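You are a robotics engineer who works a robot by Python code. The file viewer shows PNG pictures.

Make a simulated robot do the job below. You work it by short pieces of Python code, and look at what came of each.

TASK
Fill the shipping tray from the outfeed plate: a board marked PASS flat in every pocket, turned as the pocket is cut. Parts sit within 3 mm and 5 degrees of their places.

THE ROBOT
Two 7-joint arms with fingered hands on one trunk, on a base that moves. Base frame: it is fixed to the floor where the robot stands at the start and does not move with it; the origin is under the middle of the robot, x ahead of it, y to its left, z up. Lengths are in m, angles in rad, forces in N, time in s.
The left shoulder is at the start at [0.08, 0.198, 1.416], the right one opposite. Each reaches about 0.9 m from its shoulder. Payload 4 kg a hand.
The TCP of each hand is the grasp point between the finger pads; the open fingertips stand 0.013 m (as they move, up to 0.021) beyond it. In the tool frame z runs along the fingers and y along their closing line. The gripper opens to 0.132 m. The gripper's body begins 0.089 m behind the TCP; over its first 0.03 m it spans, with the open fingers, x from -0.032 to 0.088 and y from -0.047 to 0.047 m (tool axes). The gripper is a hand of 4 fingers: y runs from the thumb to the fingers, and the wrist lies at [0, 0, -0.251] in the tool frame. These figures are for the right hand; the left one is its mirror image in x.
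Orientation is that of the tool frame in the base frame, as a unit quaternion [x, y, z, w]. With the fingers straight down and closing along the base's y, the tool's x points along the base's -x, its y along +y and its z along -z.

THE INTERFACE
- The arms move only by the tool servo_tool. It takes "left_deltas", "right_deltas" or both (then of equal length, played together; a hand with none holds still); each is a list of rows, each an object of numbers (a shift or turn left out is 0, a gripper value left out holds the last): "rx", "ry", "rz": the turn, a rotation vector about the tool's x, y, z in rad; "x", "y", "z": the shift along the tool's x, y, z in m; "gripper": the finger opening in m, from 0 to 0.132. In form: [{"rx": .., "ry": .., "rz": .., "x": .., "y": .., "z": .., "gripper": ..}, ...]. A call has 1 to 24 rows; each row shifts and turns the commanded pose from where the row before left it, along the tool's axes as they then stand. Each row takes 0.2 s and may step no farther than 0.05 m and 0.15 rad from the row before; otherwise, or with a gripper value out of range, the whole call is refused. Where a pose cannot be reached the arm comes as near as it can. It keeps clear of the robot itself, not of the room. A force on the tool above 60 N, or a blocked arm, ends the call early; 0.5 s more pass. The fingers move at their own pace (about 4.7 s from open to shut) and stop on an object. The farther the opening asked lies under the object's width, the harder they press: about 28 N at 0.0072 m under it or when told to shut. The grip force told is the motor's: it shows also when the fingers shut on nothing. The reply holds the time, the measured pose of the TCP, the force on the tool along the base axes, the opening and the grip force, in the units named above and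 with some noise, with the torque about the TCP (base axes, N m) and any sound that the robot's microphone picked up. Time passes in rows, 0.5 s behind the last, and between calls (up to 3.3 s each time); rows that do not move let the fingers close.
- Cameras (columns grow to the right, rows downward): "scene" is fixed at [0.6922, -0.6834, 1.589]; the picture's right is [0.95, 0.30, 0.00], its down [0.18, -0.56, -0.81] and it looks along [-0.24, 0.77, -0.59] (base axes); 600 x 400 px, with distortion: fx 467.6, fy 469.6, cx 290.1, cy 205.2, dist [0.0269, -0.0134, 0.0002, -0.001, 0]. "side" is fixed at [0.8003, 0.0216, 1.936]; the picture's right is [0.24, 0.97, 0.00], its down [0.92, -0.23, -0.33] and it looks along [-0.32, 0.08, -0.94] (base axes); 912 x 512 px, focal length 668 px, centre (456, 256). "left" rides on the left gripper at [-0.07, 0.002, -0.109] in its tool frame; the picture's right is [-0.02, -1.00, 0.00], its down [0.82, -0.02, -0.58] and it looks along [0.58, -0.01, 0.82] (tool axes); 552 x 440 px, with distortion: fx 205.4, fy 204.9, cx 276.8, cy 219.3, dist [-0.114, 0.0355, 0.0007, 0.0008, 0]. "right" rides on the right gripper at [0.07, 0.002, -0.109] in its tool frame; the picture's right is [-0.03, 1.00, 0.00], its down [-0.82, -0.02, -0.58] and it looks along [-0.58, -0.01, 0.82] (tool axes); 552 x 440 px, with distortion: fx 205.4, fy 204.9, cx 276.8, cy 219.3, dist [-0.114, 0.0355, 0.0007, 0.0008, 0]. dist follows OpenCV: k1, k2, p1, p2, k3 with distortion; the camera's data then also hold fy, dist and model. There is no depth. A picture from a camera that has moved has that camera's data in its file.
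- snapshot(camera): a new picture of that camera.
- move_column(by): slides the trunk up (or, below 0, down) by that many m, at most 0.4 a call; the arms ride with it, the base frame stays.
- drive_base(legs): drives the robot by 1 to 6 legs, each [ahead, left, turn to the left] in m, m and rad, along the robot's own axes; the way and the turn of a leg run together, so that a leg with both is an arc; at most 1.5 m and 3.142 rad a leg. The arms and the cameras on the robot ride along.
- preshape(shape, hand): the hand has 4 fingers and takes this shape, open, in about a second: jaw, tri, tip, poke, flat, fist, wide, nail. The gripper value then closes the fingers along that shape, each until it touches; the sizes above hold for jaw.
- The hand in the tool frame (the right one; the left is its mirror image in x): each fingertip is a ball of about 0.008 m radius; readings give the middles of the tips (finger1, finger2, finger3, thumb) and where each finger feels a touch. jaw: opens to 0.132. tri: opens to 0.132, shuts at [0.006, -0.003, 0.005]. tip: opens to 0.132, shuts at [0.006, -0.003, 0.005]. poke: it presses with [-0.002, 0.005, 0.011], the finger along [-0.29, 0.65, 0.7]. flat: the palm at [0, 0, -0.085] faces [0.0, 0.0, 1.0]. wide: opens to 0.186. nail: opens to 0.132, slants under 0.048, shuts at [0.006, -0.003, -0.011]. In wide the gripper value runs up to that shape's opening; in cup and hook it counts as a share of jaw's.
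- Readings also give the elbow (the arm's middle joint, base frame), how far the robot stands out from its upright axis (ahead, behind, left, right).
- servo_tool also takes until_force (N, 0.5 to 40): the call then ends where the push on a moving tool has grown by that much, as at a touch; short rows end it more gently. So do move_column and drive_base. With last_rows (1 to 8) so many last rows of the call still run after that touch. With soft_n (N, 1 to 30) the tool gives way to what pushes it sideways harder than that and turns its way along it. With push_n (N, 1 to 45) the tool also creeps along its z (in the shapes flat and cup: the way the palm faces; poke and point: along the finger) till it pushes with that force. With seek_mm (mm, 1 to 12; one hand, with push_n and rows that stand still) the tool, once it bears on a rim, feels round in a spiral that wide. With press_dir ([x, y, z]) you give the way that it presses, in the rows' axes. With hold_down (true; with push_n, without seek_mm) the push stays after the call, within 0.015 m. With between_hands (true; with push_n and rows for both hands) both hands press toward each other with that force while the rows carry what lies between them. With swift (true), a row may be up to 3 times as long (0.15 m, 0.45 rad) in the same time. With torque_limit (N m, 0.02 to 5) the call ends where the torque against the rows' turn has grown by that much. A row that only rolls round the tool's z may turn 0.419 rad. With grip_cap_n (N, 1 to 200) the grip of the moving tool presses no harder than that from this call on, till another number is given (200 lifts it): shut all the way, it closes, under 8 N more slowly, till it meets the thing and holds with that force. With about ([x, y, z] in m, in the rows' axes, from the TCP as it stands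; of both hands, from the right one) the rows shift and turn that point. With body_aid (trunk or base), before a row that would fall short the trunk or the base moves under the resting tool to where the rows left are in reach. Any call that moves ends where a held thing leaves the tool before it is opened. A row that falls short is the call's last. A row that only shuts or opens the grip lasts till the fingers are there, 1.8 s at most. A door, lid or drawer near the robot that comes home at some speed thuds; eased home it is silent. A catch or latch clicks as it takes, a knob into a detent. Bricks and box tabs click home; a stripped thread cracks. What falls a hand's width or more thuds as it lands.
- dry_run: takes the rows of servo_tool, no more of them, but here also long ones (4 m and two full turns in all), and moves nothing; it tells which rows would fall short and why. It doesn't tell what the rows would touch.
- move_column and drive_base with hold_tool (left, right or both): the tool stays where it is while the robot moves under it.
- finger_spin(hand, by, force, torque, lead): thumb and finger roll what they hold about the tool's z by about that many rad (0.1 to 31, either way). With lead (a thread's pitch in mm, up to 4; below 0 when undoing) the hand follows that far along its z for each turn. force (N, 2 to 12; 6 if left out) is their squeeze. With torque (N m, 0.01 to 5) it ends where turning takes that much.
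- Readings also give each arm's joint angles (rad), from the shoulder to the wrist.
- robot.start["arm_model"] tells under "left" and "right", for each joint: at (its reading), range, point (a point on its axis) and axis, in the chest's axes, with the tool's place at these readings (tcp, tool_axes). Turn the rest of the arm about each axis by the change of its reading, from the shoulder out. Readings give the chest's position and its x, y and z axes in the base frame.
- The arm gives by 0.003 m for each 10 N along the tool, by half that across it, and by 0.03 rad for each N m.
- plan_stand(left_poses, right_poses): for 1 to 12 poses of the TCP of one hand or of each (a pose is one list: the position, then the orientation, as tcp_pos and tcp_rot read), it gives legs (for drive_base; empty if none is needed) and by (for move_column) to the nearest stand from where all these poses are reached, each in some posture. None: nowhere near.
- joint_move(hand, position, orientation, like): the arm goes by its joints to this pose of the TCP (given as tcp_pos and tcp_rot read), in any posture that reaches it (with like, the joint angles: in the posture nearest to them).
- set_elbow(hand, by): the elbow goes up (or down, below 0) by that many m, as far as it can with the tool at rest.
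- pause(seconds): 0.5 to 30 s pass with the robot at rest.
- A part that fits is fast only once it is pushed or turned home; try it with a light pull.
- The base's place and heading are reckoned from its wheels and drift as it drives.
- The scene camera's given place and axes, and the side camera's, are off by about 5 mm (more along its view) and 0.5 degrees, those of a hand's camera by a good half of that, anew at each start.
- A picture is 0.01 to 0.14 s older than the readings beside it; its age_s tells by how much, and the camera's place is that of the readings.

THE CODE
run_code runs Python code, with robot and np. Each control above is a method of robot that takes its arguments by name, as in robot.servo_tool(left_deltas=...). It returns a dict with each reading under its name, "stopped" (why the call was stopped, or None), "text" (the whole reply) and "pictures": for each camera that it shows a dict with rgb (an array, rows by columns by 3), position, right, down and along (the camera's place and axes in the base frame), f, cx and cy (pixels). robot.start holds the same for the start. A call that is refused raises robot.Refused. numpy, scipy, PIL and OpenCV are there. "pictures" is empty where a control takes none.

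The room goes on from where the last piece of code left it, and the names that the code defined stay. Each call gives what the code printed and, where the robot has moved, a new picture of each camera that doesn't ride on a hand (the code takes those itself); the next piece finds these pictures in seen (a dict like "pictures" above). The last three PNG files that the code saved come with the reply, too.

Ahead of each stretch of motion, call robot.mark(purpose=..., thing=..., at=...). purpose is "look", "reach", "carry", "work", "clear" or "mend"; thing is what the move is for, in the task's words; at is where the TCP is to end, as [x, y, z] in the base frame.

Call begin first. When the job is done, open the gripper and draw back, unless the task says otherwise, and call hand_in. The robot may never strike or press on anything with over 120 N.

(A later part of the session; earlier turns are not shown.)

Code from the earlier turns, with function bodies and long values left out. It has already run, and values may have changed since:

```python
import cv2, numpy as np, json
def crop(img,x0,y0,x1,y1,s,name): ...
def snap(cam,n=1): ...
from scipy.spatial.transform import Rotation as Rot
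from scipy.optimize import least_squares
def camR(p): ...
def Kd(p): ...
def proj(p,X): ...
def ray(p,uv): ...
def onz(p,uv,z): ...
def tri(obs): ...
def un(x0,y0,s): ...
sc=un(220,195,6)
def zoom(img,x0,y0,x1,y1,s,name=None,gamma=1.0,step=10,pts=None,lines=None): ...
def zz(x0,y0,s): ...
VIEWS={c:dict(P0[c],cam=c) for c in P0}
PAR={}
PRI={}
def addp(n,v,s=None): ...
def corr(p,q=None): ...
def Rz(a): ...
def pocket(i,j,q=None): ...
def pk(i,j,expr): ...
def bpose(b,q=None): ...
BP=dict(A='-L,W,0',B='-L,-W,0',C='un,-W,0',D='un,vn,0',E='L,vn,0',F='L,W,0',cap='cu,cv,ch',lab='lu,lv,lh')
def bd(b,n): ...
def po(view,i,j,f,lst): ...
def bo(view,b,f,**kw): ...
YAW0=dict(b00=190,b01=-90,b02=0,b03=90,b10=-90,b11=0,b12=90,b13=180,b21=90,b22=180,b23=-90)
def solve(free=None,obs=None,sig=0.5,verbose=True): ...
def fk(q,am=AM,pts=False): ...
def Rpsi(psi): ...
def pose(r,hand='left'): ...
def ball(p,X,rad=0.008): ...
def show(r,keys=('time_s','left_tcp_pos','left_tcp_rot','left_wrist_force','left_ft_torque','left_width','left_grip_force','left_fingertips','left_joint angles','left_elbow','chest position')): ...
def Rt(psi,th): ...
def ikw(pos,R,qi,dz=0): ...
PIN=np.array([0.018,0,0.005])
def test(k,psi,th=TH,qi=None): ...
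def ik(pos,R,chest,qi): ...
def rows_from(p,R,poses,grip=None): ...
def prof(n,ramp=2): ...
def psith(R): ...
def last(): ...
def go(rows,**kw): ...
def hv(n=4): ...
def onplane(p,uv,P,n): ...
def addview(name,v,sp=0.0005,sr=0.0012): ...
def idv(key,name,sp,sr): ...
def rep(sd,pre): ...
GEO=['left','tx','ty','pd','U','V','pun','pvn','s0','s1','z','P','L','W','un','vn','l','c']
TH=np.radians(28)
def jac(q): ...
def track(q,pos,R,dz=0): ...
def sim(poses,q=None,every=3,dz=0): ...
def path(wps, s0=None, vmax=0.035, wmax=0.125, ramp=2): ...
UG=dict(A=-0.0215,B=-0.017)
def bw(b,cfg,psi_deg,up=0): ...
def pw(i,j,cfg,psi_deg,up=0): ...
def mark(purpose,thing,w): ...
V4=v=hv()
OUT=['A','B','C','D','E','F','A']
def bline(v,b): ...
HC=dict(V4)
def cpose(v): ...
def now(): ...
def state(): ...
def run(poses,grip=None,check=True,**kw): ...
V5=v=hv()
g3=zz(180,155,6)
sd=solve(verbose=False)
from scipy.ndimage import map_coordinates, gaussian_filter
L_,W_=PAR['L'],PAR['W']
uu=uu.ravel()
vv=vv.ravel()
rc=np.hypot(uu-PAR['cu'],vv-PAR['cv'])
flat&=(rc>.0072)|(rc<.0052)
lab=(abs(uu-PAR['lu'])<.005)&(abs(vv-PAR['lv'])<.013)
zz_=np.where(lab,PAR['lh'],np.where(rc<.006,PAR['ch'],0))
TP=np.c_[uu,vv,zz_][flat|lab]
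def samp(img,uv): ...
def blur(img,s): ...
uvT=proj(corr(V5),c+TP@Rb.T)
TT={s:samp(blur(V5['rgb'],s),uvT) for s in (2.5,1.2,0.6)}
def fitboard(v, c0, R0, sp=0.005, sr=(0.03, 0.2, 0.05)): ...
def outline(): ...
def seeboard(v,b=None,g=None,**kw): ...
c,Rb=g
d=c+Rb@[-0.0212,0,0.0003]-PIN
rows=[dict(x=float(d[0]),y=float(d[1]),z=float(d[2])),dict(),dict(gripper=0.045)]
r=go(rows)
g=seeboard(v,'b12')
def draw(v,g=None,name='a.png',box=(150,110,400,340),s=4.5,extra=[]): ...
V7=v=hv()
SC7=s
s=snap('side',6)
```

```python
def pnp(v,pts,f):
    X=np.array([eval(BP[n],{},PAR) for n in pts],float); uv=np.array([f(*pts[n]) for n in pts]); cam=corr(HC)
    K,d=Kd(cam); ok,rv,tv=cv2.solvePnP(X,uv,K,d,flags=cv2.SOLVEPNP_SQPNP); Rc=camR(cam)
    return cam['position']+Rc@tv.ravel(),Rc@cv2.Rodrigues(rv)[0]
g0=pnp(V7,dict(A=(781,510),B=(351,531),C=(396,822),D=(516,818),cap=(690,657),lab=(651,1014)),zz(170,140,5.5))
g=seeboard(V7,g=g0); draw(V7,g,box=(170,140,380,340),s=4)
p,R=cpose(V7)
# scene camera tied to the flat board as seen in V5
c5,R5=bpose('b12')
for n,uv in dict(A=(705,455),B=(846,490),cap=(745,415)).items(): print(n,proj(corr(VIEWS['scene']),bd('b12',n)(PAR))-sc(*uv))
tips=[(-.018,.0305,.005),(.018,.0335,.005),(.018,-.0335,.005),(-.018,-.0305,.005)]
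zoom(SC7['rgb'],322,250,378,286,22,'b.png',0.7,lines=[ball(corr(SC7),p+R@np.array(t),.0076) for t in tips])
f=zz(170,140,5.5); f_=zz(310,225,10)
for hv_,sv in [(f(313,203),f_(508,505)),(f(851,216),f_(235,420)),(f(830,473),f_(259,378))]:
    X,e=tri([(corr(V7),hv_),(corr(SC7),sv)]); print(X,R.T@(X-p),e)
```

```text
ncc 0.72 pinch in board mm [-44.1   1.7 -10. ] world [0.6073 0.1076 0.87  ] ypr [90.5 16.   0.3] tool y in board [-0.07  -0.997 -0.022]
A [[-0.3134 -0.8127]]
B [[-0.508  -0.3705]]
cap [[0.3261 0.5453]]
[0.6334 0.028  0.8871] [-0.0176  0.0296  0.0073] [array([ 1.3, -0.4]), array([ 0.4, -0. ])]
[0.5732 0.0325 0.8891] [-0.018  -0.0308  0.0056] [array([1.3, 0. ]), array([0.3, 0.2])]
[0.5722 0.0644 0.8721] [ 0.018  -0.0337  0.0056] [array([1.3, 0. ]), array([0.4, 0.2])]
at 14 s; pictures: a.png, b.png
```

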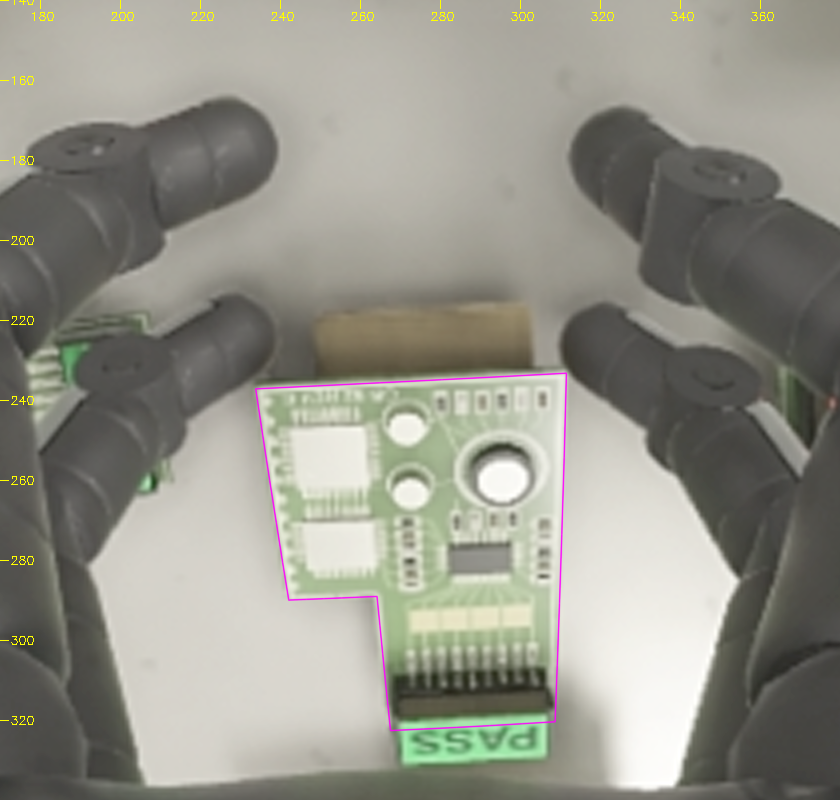

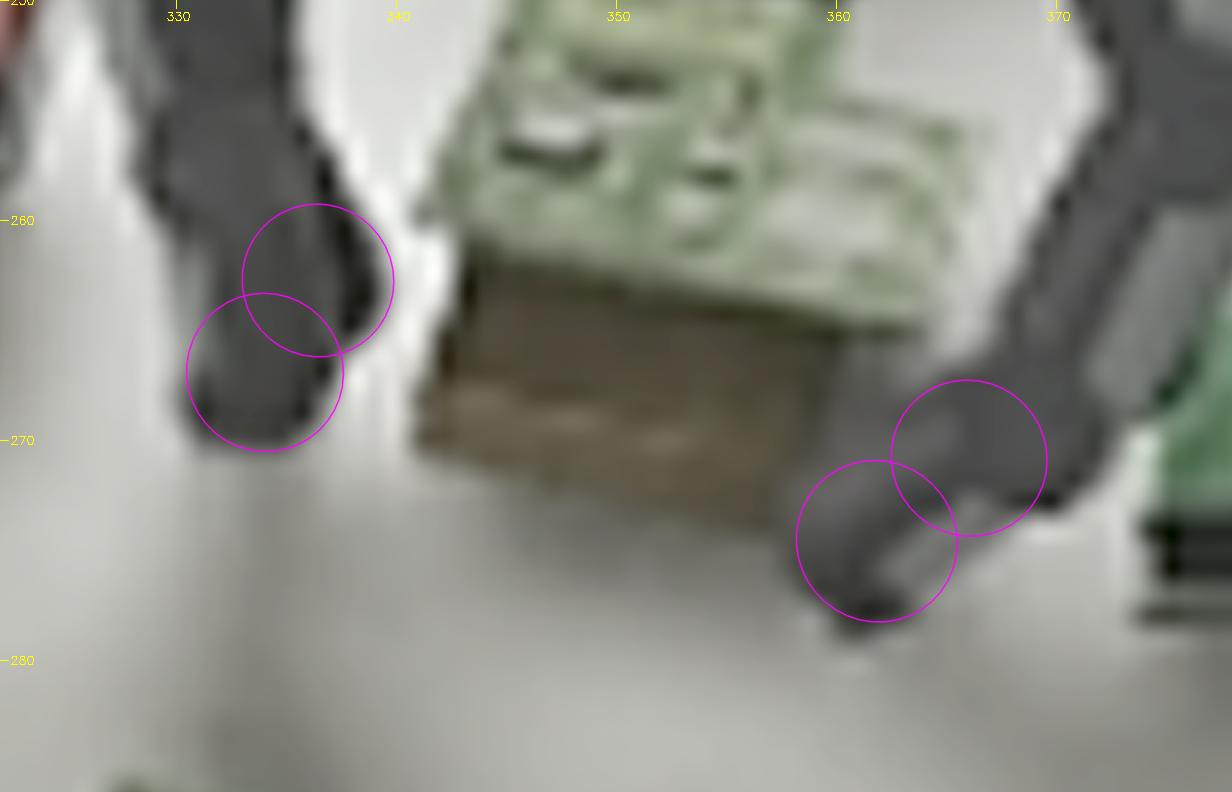

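```python
def setb(b,v,g):
    p,R=cpose(v); c=p+R@g[0]; e=Rot.from_matrix(R@g[1]).as_euler('ZYX')
    LIVE[b]=(c,Rot.from_euler('ZYX',[e[0],e[1] if abs(e[1])>.1 else 0,0]).as_matrix())
LIVE={b:bpose(b) for b in YAW0}
def bw(b,cfg,psi_deg,up=0,hb=0.001):
    c,Rb=LIVE[b]; e=Rot.from_matrix(Rb).as_euler('ZYX'); a=e[0]+(np.pi if cfg=='A' else 0); a+=2*np.pi*np.round((np.radians(psi_deg)-a)/(2*np.pi))
    return np.r_[c+Rb@[UG[cfg],0,hb]+[0,0,up],a,TH+e[1]*(1 if cfg=='A' else -1)]
setb('b12',V7,g); UG['A']=-0.021
w=bw('b12','A',-90); print(w,state()[0])
mark('mend','board marked PASS that slid on its pad',w)
ps=path([w],vmax=.008,wmax=.07); ps=[now()]*2+ps; sim(ps)
r=run(ps,0.060)
V8=v=hv(); 
def guess(v,b):
    p,R=cpose(v); c,Rb=LIVE[b]; return R.T@(c-p),R.T@Rb
g=seeboard(v,g=guess(v,'b12')); draw(v,g,box=(170,140,380,340),s=4)
```

```text
[ 0.6074  0.0877  0.8767 -1.5621  0.768 ] [ 0.6059  0.0624  0.8725 -1.6365  0.4918]
0 [-0.08 -0.16  0.4   1.48  1.12 -1.96  0.92] err 0.000 back 0.050 w 0.471 elbz 1.097
3 [-0.01 -0.18  0.39  1.49  1.19 -1.94  0.86] err 0.000 back 0.047 w 0.471 elbz 1.095
6 [ 0.14 -0.21  0.36  1.49  1.36 -1.91  0.72] err 0.000 back 0.043 w 0.476 elbz 1.092
7 [ 0.17 -0.21  0.36  1.48  1.38 -1.91  0.7 ] err 0.000 back 0.043 w 0.478 elbz 1.092
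miss mm [-1.2  0.8  1. ] rot [-0.    -0.     0.006]
stopped None | time_s: 16.6 | tcp_pos: [0.6057, 0.0779, 0.8947] | tcp_rot: [0.651, 0.661, -0.262, 0.267] | wrist_force: [-0.8, -0.2, 0.2] | ft_torque: [0.0, -0.01, -0.01] | width: 0.0597 | grip_force: 0.2 | fingertips: [[-0.0177, 0.0373, 0.0048], [0.017, 0.0383, 0.0058], [0.018, -0.0381, 0.0051], [-0.0176, -0.0382, 0.005]] | joint angles: [0.169, -0.243, 0.38, 1.513, 1.389, -1.925, 0.726] | elbow: [0.296, 0.2681, 1.0892] | chest position: [0.1571, 0.0934, 1.4104]
ncc 0.92 pinch in board mm [-20.2   0.    2.8] world [0.6062 0.1073 0.8697] ypr [90.2 15.1 -0.8] tool y in board [ 0.01  -1.    -0.011]
at 17 s; pictures: scene, side, a.png
```

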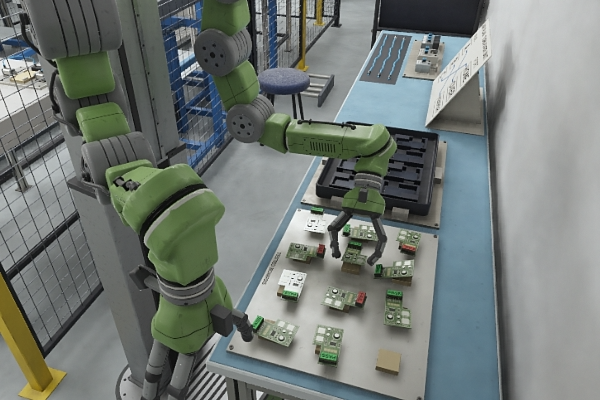

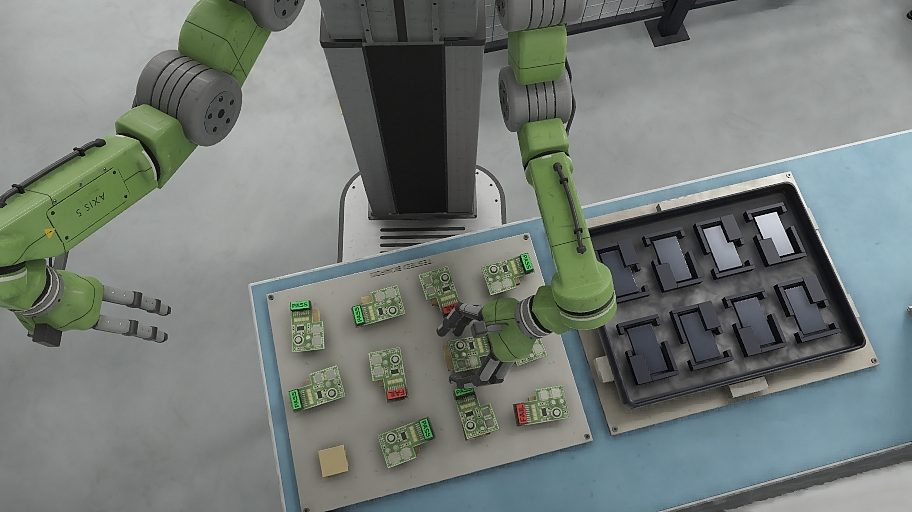

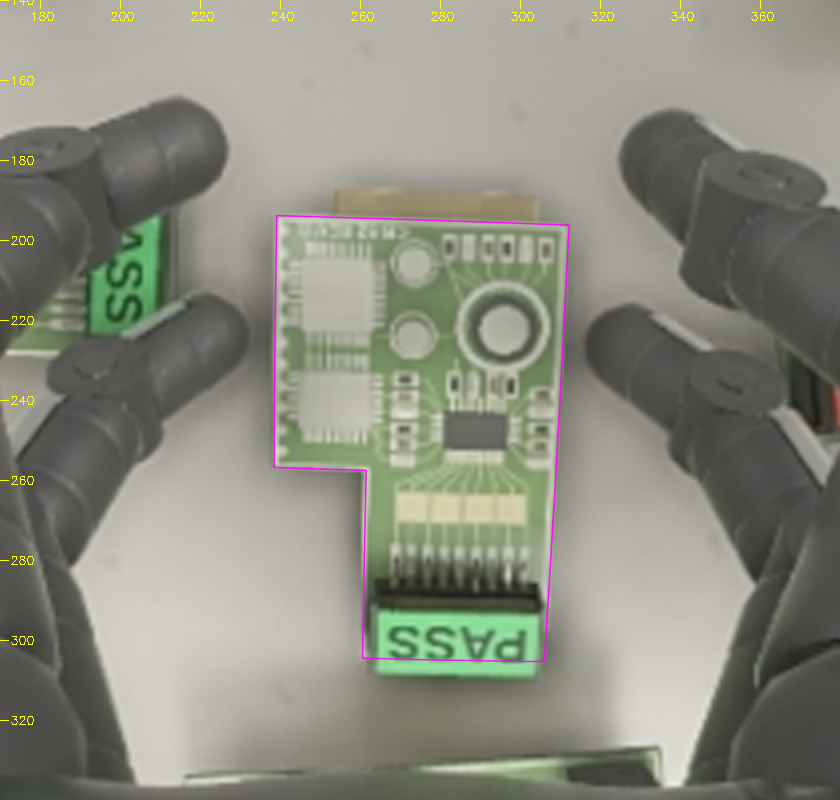

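```python
def nudge(g,cfg,hb=0.0007):
    d=g[0]+g[1]@[UG[cfg],0,hb]-PIN; return dict(x=float(d[0]),y=float(d[1]),z=float(d[2]))
def lt(r): print('\n'.join(l for l in r['text'].split('\n') if not l.startswith(('right','trunk','robot','stands','chest','left joints','left_elbow','left_shape'))))
r=go([nudge(g,'A'),dict(),dict(gripper=0.048),dict(),dict()],grip_cap_n=4); lt(r)
V9=v=hv(); g=seeboard(v,g=g); draw(v,g,box=(170,140,380,340),s=4)
```

```text
time_s: 18.2
left_tcp_pos: [0.6065, 0.0773, 0.8927]
left_tcp_rot: [0.652, 0.66, -0.262, 0.266]
left_wrist_force: [0.2, -0.1, 0.4]
left_mean force: [-0.01, -0.07, 0.01]
left_ft_torque: [-0.01, 0.04, -0.03]
left_width: 0.0482
left_grip_force: 0.0
left_fingertips: [[-0.0186, 0.0319, 0.0055], [0.0179, 0.0329, 0.0047], [0.0181, -0.0334, 0.0047], [-0.0183, -0.0322, 0.0063]]
left_touch: [-, [0.0182, 0.0268, 0.0054], [0.0177, -0.0266, 0.0051], -]
left_joint angles: [0.164, -0.241, 0.377, 1.51, 1.384, -1.918, 0.721]
stops so far: 1
ncc 0.90 pinch in board mm [-21.1  -0.1   1. ] world [0.6054 0.1067 0.869 ] ypr [90.4 14.8 -0.5] tool y in board [ 0.006 -1.    -0.008]
at 18 s; pictures: scene, side, a.png
```

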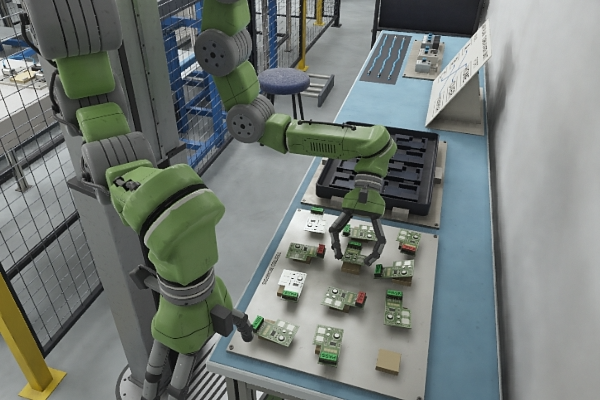

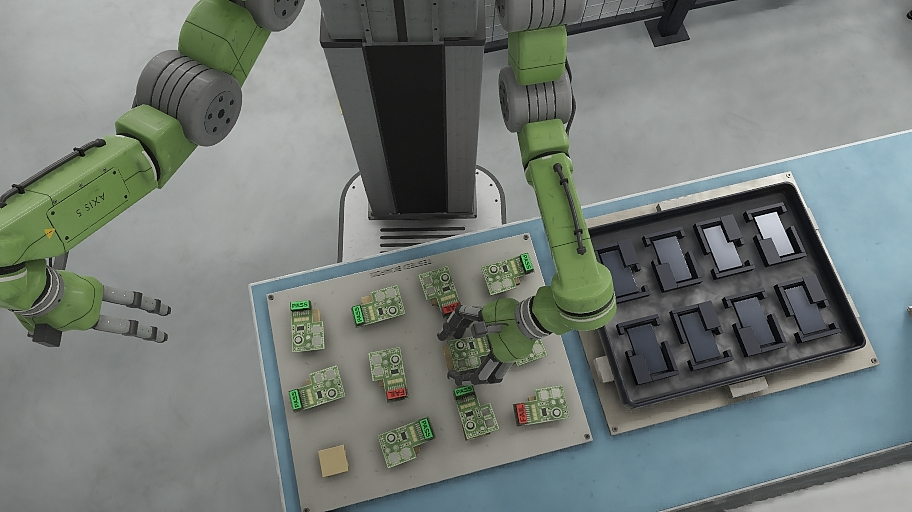

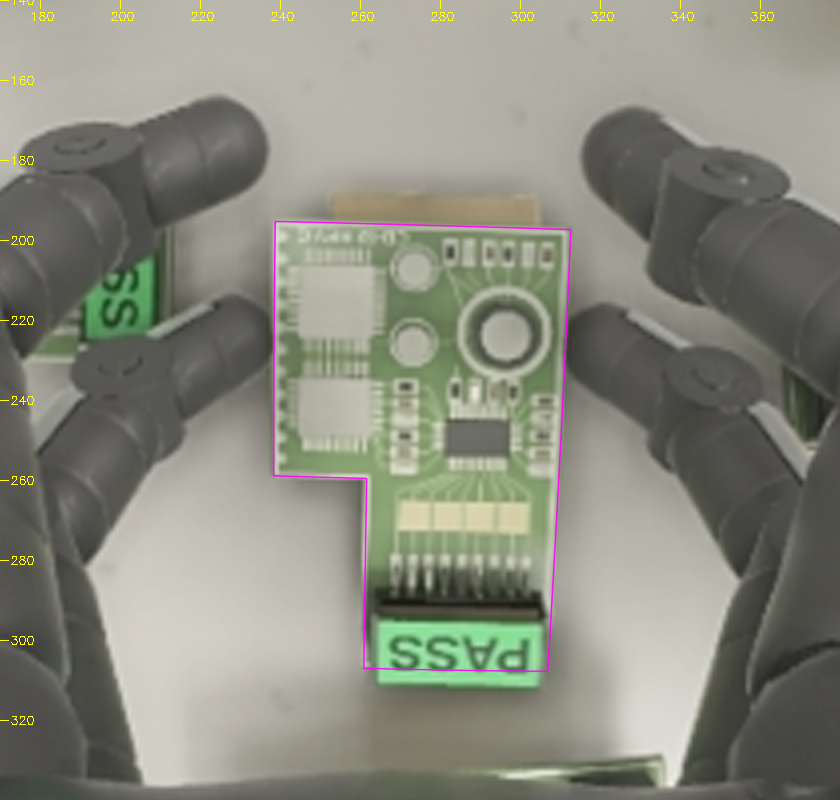

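```python
mark('carry','board marked PASS to the far left pocket of the shipping tray',pw(1,3,'A',0))
s0,_=state(); w=s0.copy(); w[2]+=.016; w[4]=TH
r=run(path([w],vmax=.005,wmax=.06)); lt(r)
V10=v=hv(); g1=seeboard(v,g=g); draw(v,g1,box=(170,140,380,340),s=4)
s=snap('scene',4); zoom(s['rgb'],310,215,420,290,9,'b.png',0.7)
```

```text
miss mm [ 0.3  0.2 -0.5] rot [-0.004 -0.005  0.002]
stopped None | time_s: 19.9 | tcp_pos: [0.6051, 0.0743, 0.9046] | tcp_rot: [0.681, 0.691, -0.169, 0.176] | wrist_force: [0.3, 0.0, -0.5] | ft_torque: [0.01, 0.01, 0.01] | width: 0.0477 | grip_force: 0.0 | fingertips: [[-0.0186, 0.0319, 0.0055], [0.018, 0.0326, 0.0053], [0.0181, -0.0334, 0.0047], [-0.0183, -0.0322, 0.0063]] | touch: [None, [0.0179, 0.0263, 0.005], [0.0186, -0.0265, 0.0045], None] | joint angles: [-0.012, -0.262, 0.482, 1.58, 1.154, -2.026, 0.998] | elbow: [0.3031, 0.264, 1.0928] | chest position: [0.1578, 0.0927, 1.4112]
time_s: 19.9
left_tcp_pos: [0.6051, 0.0743, 0.9046]
left_tcp_rot: [0.681, 0.691, -0.169, 0.176]
left_wrist_force: [0.3, 0.0, -0.5]
left_ft_torque: [0.01, 0.01, 0.01]
left_width: 0.0477
left_grip_force: 0.0
left_fingertips: [[-0.0186, 0.0319, 0.0055], [0.018, 0.0326, 0.0053], [0.0181, -0.0334, 0.0047], [-0.0183, -0.0322, 0.0063]]
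left_touch: [-, [0.0179, 0.0263, 0.005], [0.0186, -0.0265, 0.0045], -]
left_joint angles: [-0.012, -0.262, 0.482, 1.58, 1.154, -2.026, 0.998]
stops so far: 1
ncc 0.77 pinch in board mm [-22.5  -0.2  -0. ] world [0.6055 0.1058 0.8789] ypr [90.5 32.3 -0.9] tool y in board [ 0.002 -1.    -0.008]
at 20 s; pictures: scene, side, a.png, b.png
```

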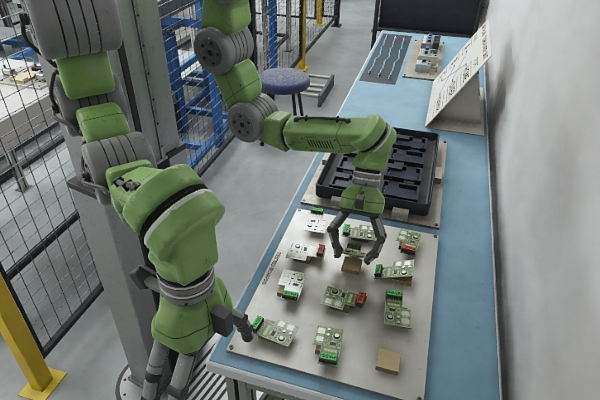

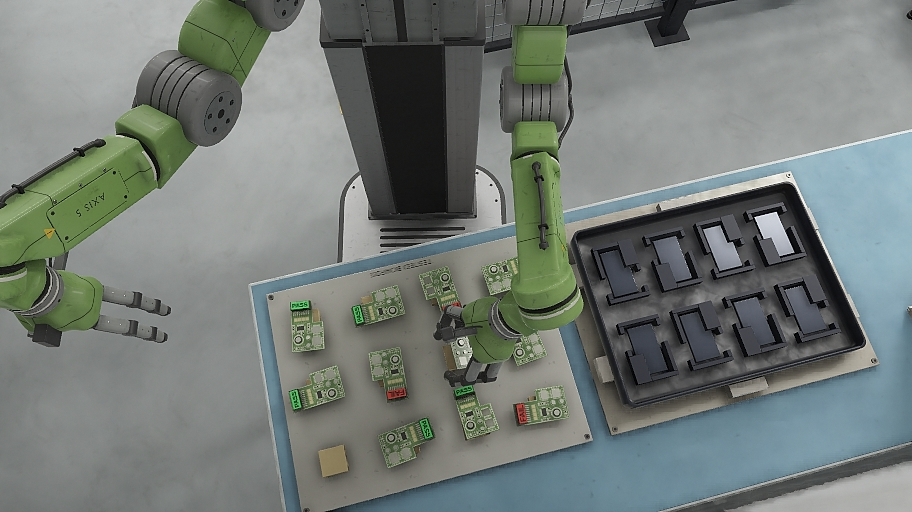

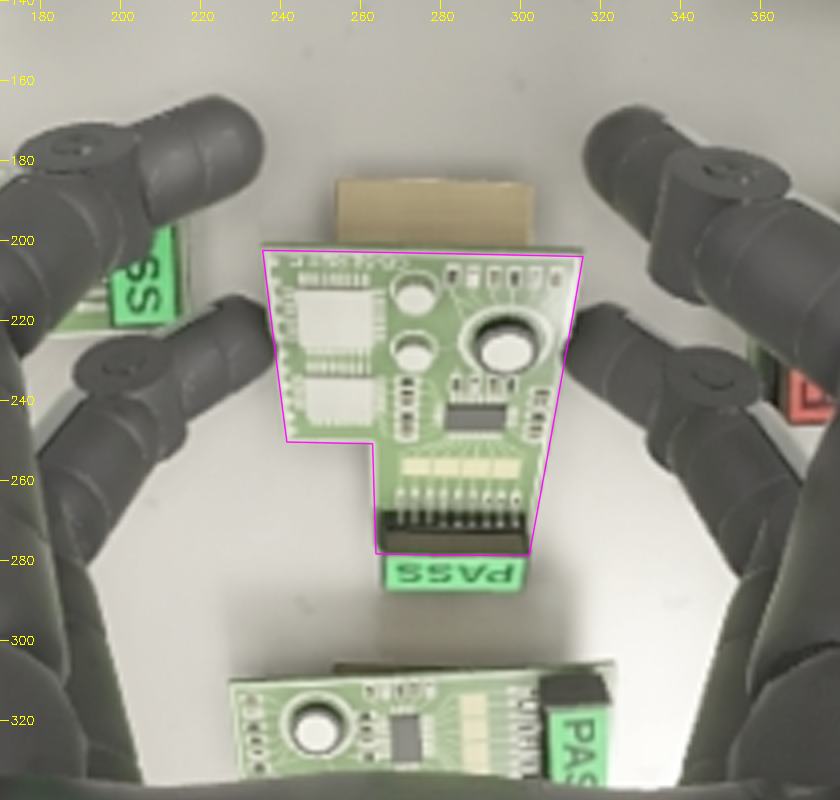

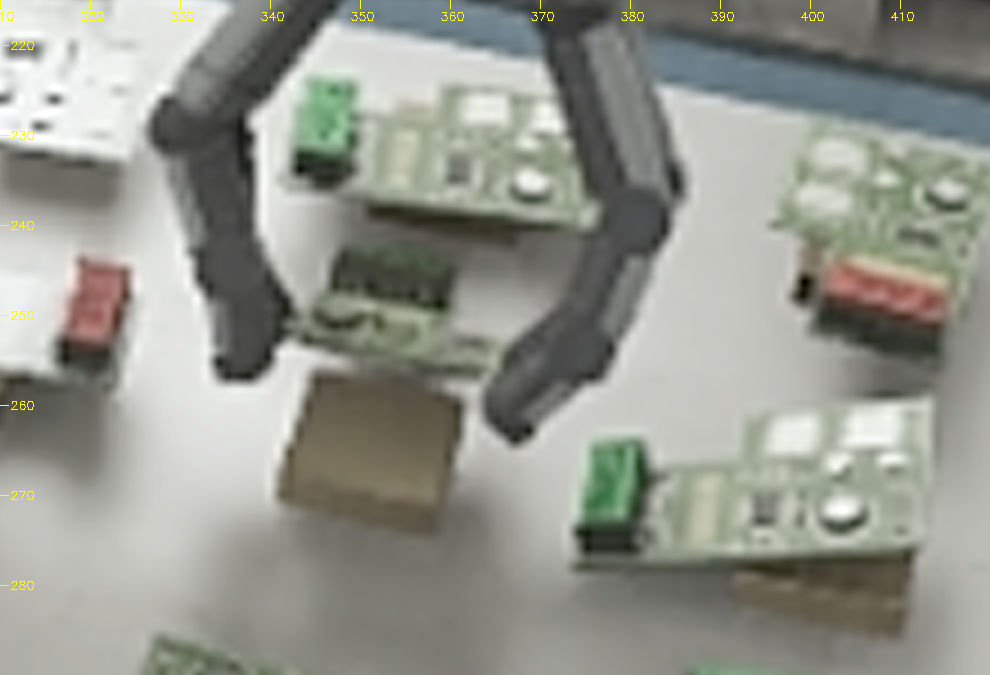

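```python
r=go([dict(gripper=0.048),dict(),dict()],grip_cap_n=9); lt(r)
V11=v=hv(); g2=seeboard(v,g=g1); draw(v,g2,box=(170,140,380,340),s=4)
def gaps(v):
    im=v['rgb'].astype(float).mean(2); out=[]
    for row,x0,x1 in [(176,215,275),(180,335,275)]:
        xs=np.linspace(x0,x1,601); a=map_coordinates(im,[np.full(601,row),xs],order=1); k=np.argmax(a>(a[:20].mean()+a[-50:].mean())/2); out.append(round(xs[k],1))
    return out
print(gaps(V7),gaps(V8),gaps(V9),gaps(V10),gaps(V11))
```

```text
time_s: 20.6
left_tcp_pos: [0.6052, 0.0745, 0.9046]
left_tcp_rot: [0.681, 0.691, -0.169, 0.176]
left_wrist_force: [-0.5, 0.5, -0.7]
left_mean force: [-0.07, -0.42, -0.48]
left_ft_torque: [-0.01, 0.01, -0.01]
left_width: 0.0477
left_grip_force: 0.0
left_fingertips: [[-0.0186, 0.0319, 0.0055], [0.0184, 0.0329, 0.0052], [0.0184, -0.0319, 0.0051], [-0.0183, -0.0322, 0.0063]]
left_touch: [-, [0.0183, 0.0265, 0.0051], [0.0181, -0.0253, 0.0049], -]
left_joint angles: [-0.012, -0.262, 0.482, 1.578, 1.155, -2.026, 0.997]
stops so far: 1
ncc 0.81 pinch in board mm [-22.6   0.1  -0. ] world [0.606  0.1059 0.8787] ypr [90.6 32.6 -0.3] tool y in board [ 0.001 -1.     0.001]
[np.float64(239.7), np.float64(311.5)] [np.float64(227.3), np.float64(324.3)] [np.float64(237.4), np.float64(314.9)] [np.float64(236.5), np.float64(315.5)] [np.float64(236.5), np.float64(315.5)]
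at 21 s; pictures: scene, side, a.png
```

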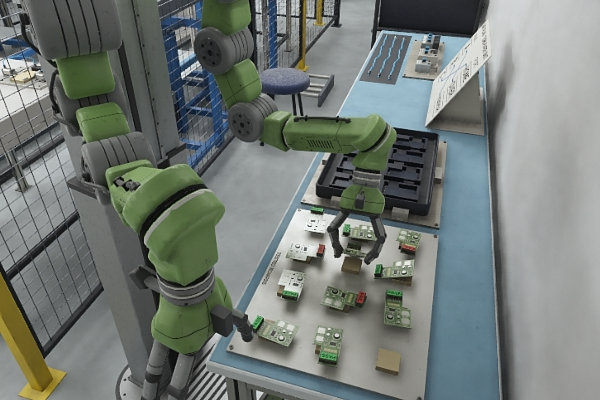

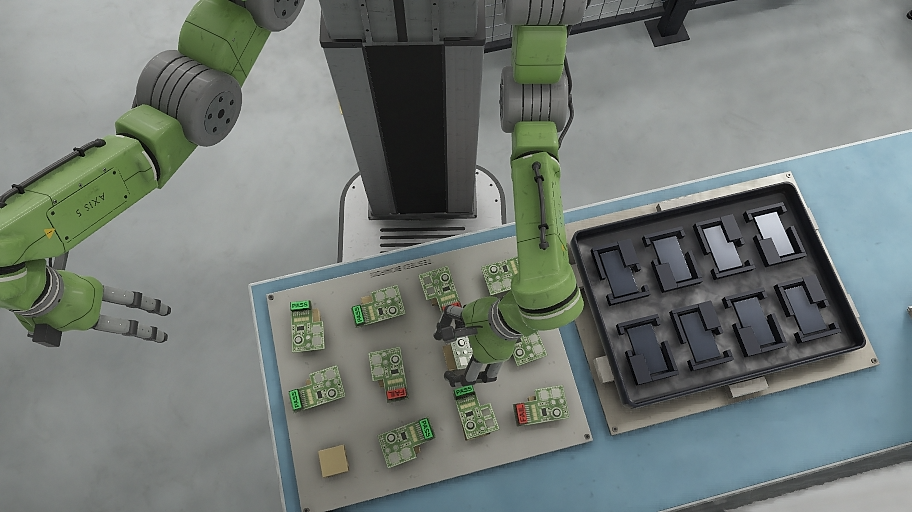

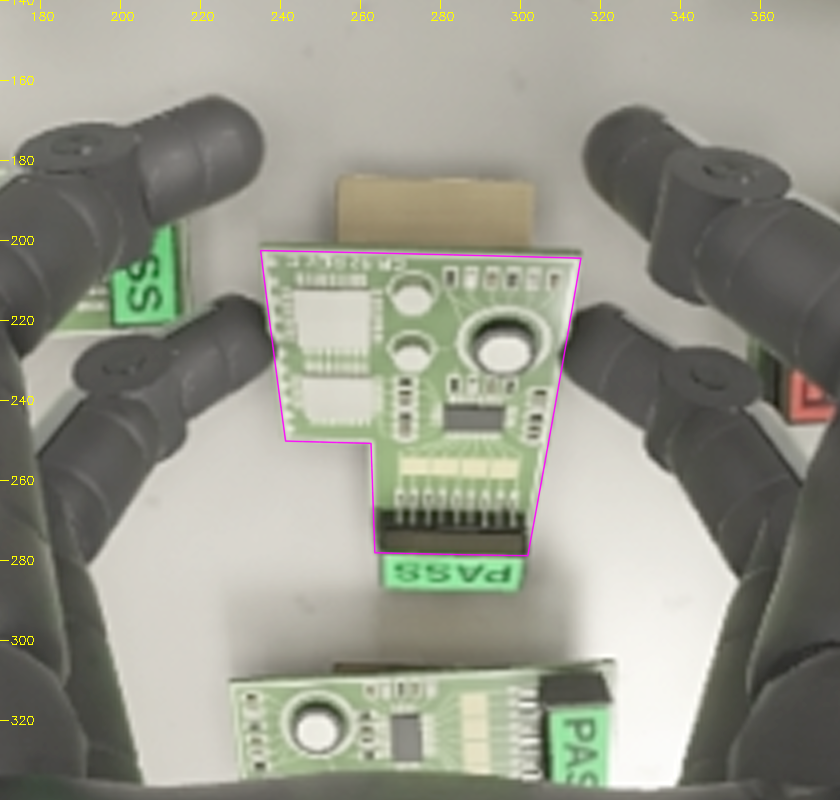

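```python
s0,_=state(); w=s0.copy(); w[2]+=.007
r=run(path([w],vmax=.004))
V12=v=hv(); g3=seeboard(v,g=g2); draw(v,g3,box=(170,140,380,340),s=4)
def low(v,g):
    p,R=cpose(v); return (p+R@(g[0]+g[1]@[PAR['L'],.008,-.0016]))
print(low(V9,g),low(V11,g2),low(V12,g3))
```

```text
miss mm [ 1.2 -0.6  1. ] rot [-0.003  0.006  0.001]
stopped None | time_s: 21.8 | tcp_pos: [0.6064, 0.0721, 0.9117] | tcp_rot: [0.68, 0.691, -0.174, 0.173] | wrist_force: [0.4, 0.1, -0.5] | ft_torque: [-0.01, -0.04, -0.02] | width: 0.0473 | grip_force: 0.0 | fingertips: [[-0.0186, 0.0319, 0.0055], [0.0186, 0.0324, 0.0052], [0.0177, -0.0317, 0.0064], [-0.0183, -0.0322, 0.0063]] | touch: [None, [0.0194, 0.0256, 0.0055], [0.0181, -0.0261, 0.0065], None] | joint angles: [-0.012, -0.262, 0.501, 1.574, 1.176, -2.058, 1.026] | elbow: [0.3055, 0.2666, 1.0938] | chest position: [0.1578, 0.0927, 1.4112]
ncc 0.80 pinch in board mm [-22.8   0.1  -0.1] world [0.6072 0.1038 0.8843] ypr [90.8 39.8 -0.5] tool y in board [ 0.005 -1.    -0.012]
[0.5971 0.1466 0.8568] [0.5977 0.1402 0.8548] [0.5988 0.1347 0.8562]
at 22 s; pictures: scene, side, a.png
```

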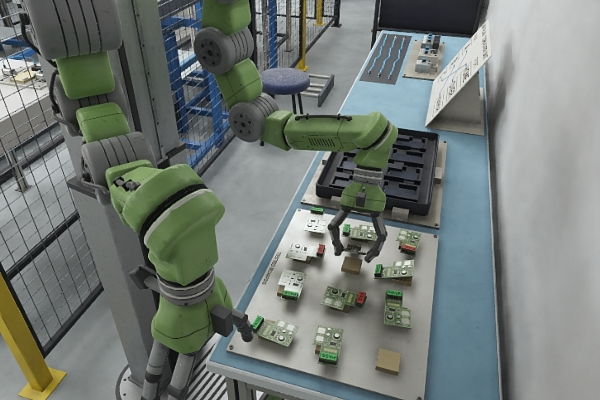

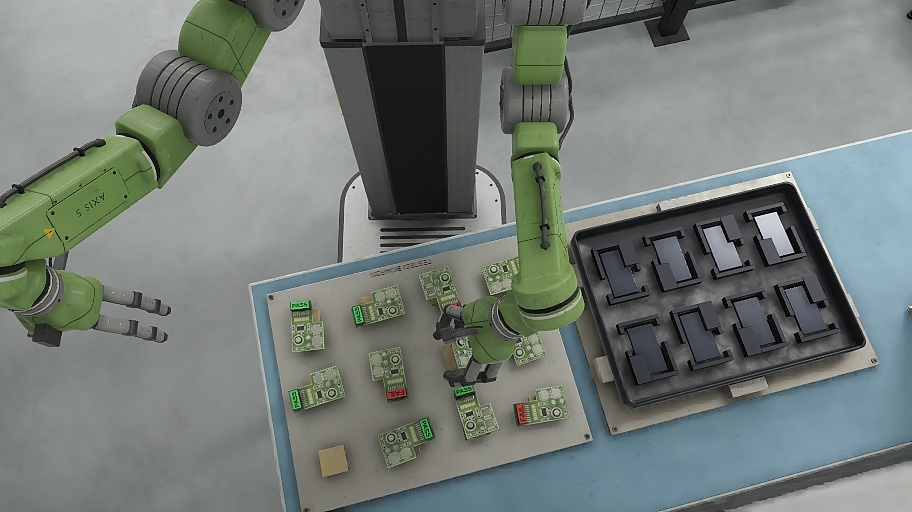

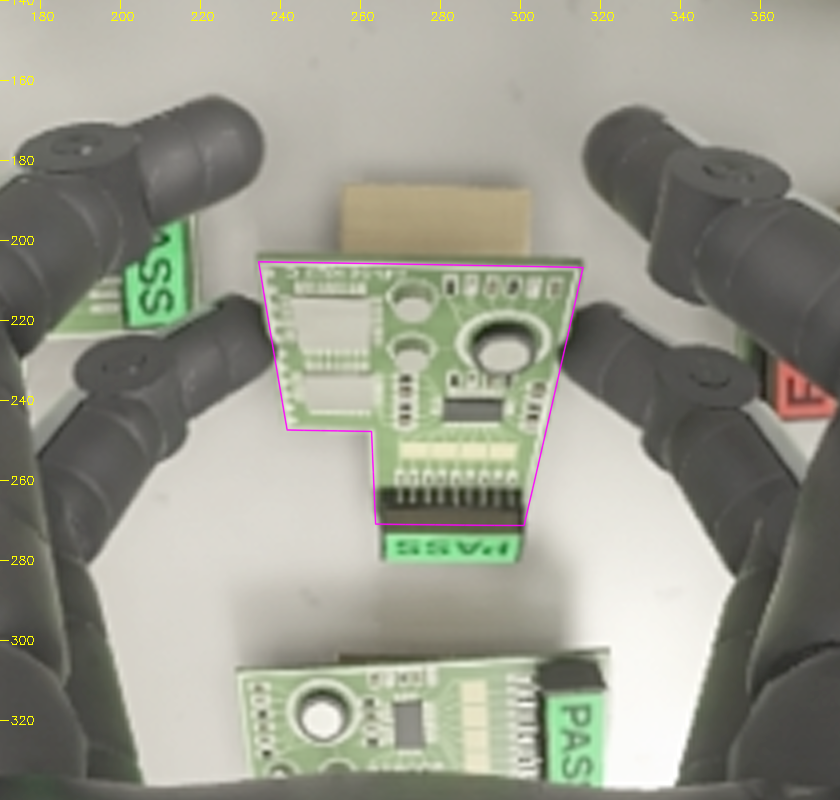

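```python
s0,_=state(); print(s0)
e=low(V12,g3); dirn=-np.array([np.cos(s0[3]),np.sin(s0[3]),0])
d0=(e-s0[:3])@dirn; h0=s0[2]-e[2]; LL=np.hypot(d0,h0); print(d0,h0,LL)
wps=[]
for ph,drag in [(55,.001),(70,.003),(83,.004)]:
    a=np.radians(ph); wps.append(np.r_[s0[:3]+dirn*(d0-drag-LL*np.cos(a))+[0,0,LL*np.sin(a)-h0],s0[3:]])
wps.append(np.r_[s0[:3]+dirn*(d0-.003)+[0,0,LL-h0+.004],s0[3:]])
wps.append(np.r_[s0[:3]+dirn*(d0-.002)+[0,0,LL-h0+.012],s0[3:]])
r=run(path(wps,vmax=.008))
V13=v=hv(1); draw(v,None,box=(170,140,380,340),s=4)
s=snap('scene',3); zoom(s['rgb'],310,195,420,280,9,'b.png',0.7)
```

```text
[ 0.6073  0.0862  0.8988 -1.5553  0.4961]
0.048649795067264044 0.04256602955968847 0.06464262860189908
miss mm [-0.5 -1.4 -1.3] rot [ 0.002 -0.004  0.   ]
stopped None | time_s: 24.3 | tcp_pos: [0.6057, 0.1183, 0.9475] | tcp_rot: [0.681, 0.691, -0.169, 0.176] | wrist_force: [0.1, -0.6, 0.1] | ft_torque: [-0.01, 0.0, 0.0] | width: 0.0475 | grip_force: 0.0 | fingertips: [[-0.0186, 0.0319, 0.0055], [0.0186, 0.0324, 0.0052], [0.0177, -0.0317, 0.0064], [-0.0183, -0.0322, 0.0063]] | touch: [None, [0.0194, 0.0261, 0.0046], [0.0183, -0.0253, 0.0063], None] | joint angles: [0.122, -0.339, 0.623, 1.623, 1.326, -2.271, 1.08] | elbow: [0.3024, 0.2673, 1.1018] | chest position: [0.1578, 0.0928, 1.4112]
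at 24 s; pictures: scene, side, a.png, b.png
```

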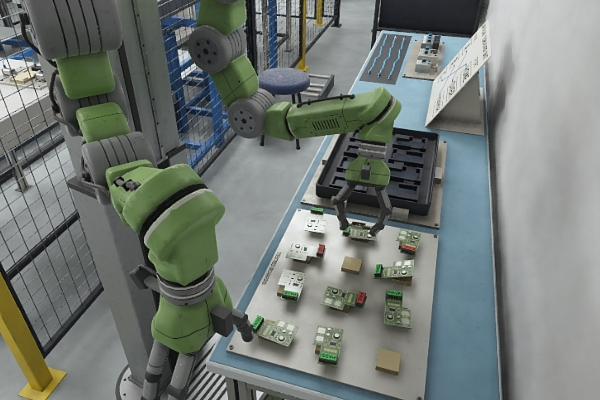

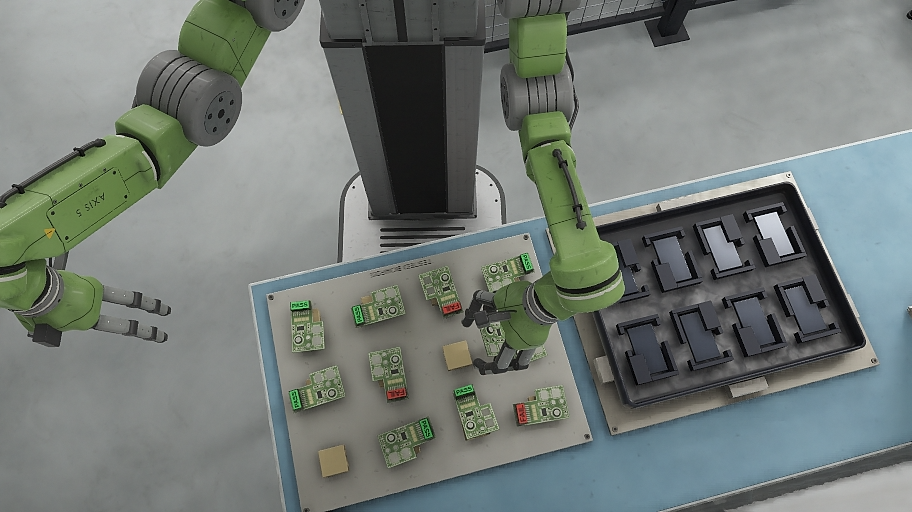

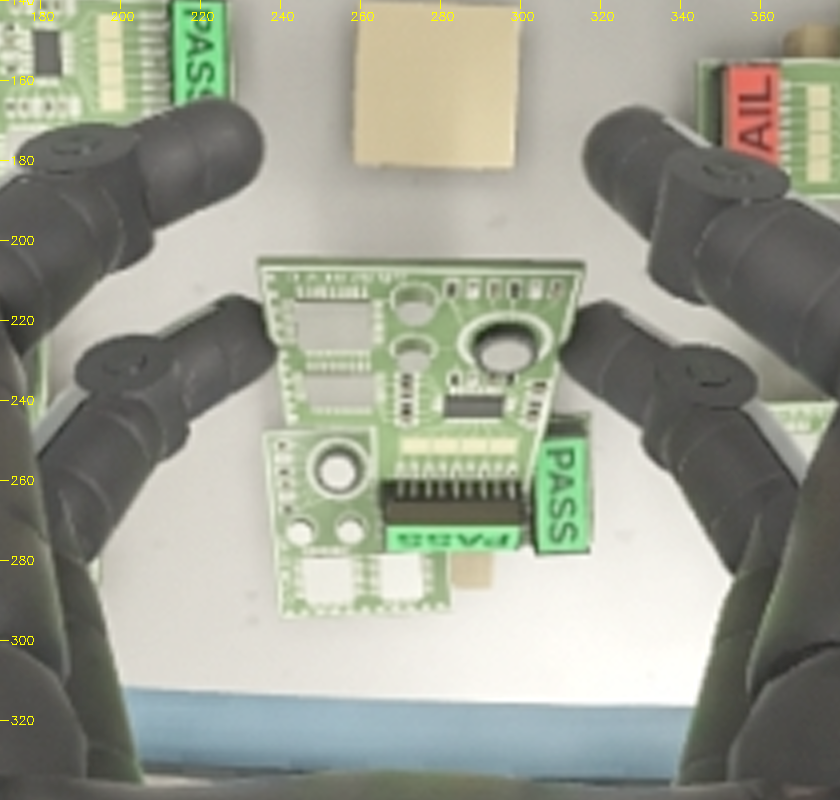

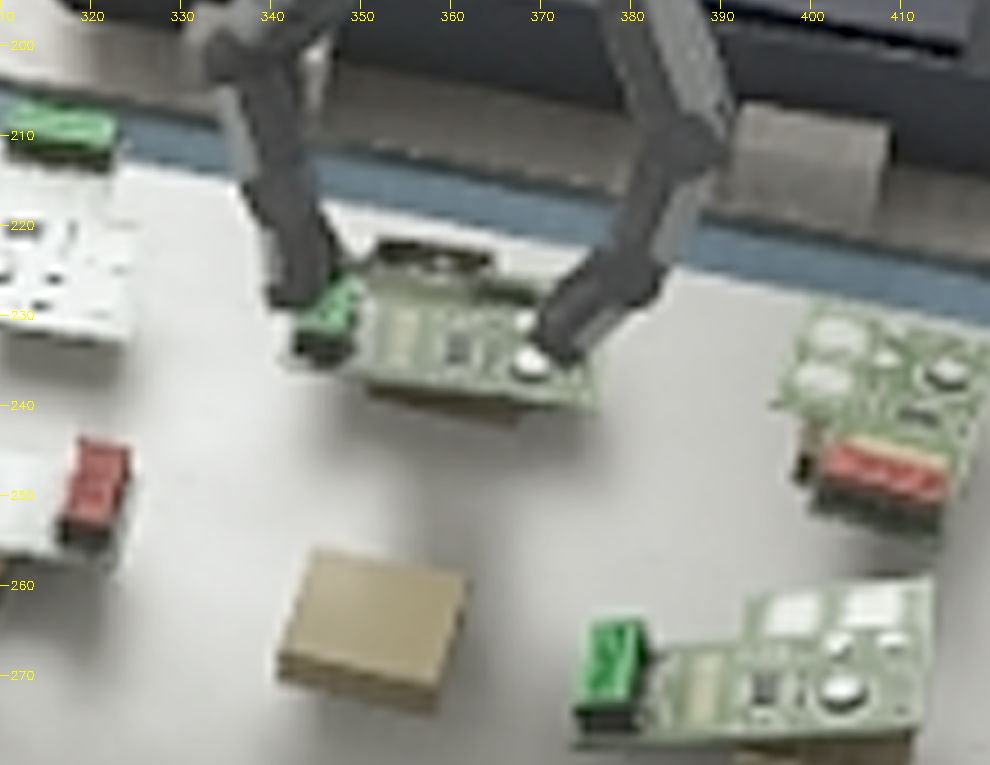

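```python
g4=seeboard(V13,g=g3); print(low(V13,g4))
s0,_=state(); w=pw(1,3,'A',0,.066); w[0]-=.010
ps=path([s0+[0.002,.02,.03,0.05,0],[.63,.33,.975,-.95,TH],[.672,.59,.965,-.12,TH],w],vmax=.03); print(len(ps)); sim(ps,every=4)
r=run(ps)
V14=v=hv(); g5=seeboard(v,g=g4)
def pedges(i,j,q=PAR):
    U,V,Ui,Vi,s0,s1,pun,pvn,PU,PV,zw,zp,zf=[q[k] for k in 'U V Ui Vi s0 s1 pun pvn PU PV zw zp zf'.split()]
    c,a=pocket(i,j)
    polys=[([(-U,-V),(s0,-V),(s0,-Vi),(-Ui,-Vi),(-Ui,Vi),(s0,Vi),(s0,V),(-U,V)],zw),
           ([(s1,-V),(U,-V),(U,V),(s1,V),(s1,Vi),(Ui,Vi),(Ui,pvn),(pun,pvn),(pun,-Vi),(s1,-Vi)],zw),
           ([(-PU,-PV),(pun,-PV),(pun,pvn),(PU,pvn),(PU,PV),(-PU,PV)],zp)]
    return [c+np.array([(x,y,z) for x,y in P+P[:1]])@Rz(a).T for P,z in polys]
def dens(P,n=5): return np.concatenate([np.linspace(a,b,n) for a,b in zip(P[:-1],P[1:])])
def plines(cam):
    out=[]
    for i in range(2):
        for j in range(4):
            for P in pedges(i,j):
                d=(P-cam['position'])@camR(cam)
                if (d[:,2]>0).all() and (np.hypot(d[:,0],d[:,1])/d[:,2]).max()<1.9: out.append(proj(cam,dens(P)))
    return out
draw(v,g5,box=(60,60,552,360),s=2.8,extra=plines(corr(v)))
```

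```text
ncc 0.77 pinch in board mm [-23.4  -0.2   0.1] world [0.6058 0.1488 0.9158] ypr [90.  41.9 -2.5] tool y in board [ 0.009 -1.    -0.029]
[0.5979 0.1786 0.8865]
20
0 [ 0.13 -0.33  0.63  1.61  1.34 -2.29  1.09] err 0.000 back 0.023 w 0.408 elbz 1.108
4 [ 0.43 -0.41  0.74  1.66  1.43 -2.41  1.22] err 0.000 back 0.017 w 0.380 elbz 1.116
8 [ 0.73 -0.34  0.72  1.61  1.38 -2.36  1.25] err 0.000 back 0.036 w 0.393 elbz 1.116
12 [ 0.94 -0.16  0.65  1.49  1.23 -2.19  1.29] err 0.000 back 0.061 w 0.433 elbz 1.119
16 [ 1.06  0.09  0.52  1.29  1.04 -1.97  1.32] err 0.000 back 0.085 w 0.493 elbz 1.134
19 [ 1.12  0.27  0.4   1.12  0.93 -1.79  1.26] err 0.000 back 0.097 w 0.539 elbz 1.147
miss mm [1.5 1.  2.6] rot [ 0.    -0.003 -0.003]
stopped None | time_s: 29.5 | tcp_pos: [0.6949, 0.6525, 0.9604] | tcp_rot: [0.0, 0.97, 0.001, 0.245] | wrist_force: [0.1, 0.4, 0.0] | ft_torque: [-0.01, 0.01, 0.0] | width: 0.0475 | grip_force: 0.2 | fingertips: [[-0.0186, 0.0319, 0.0055], [0.0186, 0.0324, 0.0052], [0.0181, -0.0318, 0.0042], [-0.0183, -0.0322, 0.0063]] | touch: [None, [0.0198, 0.026, 0.0038], [0.018, -0.0253, 0.0055], None] | joint angles: [1.127, 0.223, 0.531, 1.056, 0.948, -1.803, 1.258] | elbow: [0.3853, 0.4113, 1.143] | chest position: [0.1581, 0.0962, 1.4079]
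ncc 0.37 pinch in board mm [-38.9  -0.9   9. ] world [0.6589 0.6519 0.9153] ypr [176.5  42.   -4.9] tool y in board [ 0.046 -0.998 -0.043]
at 30 s; pictures: scene, side, a.png
```

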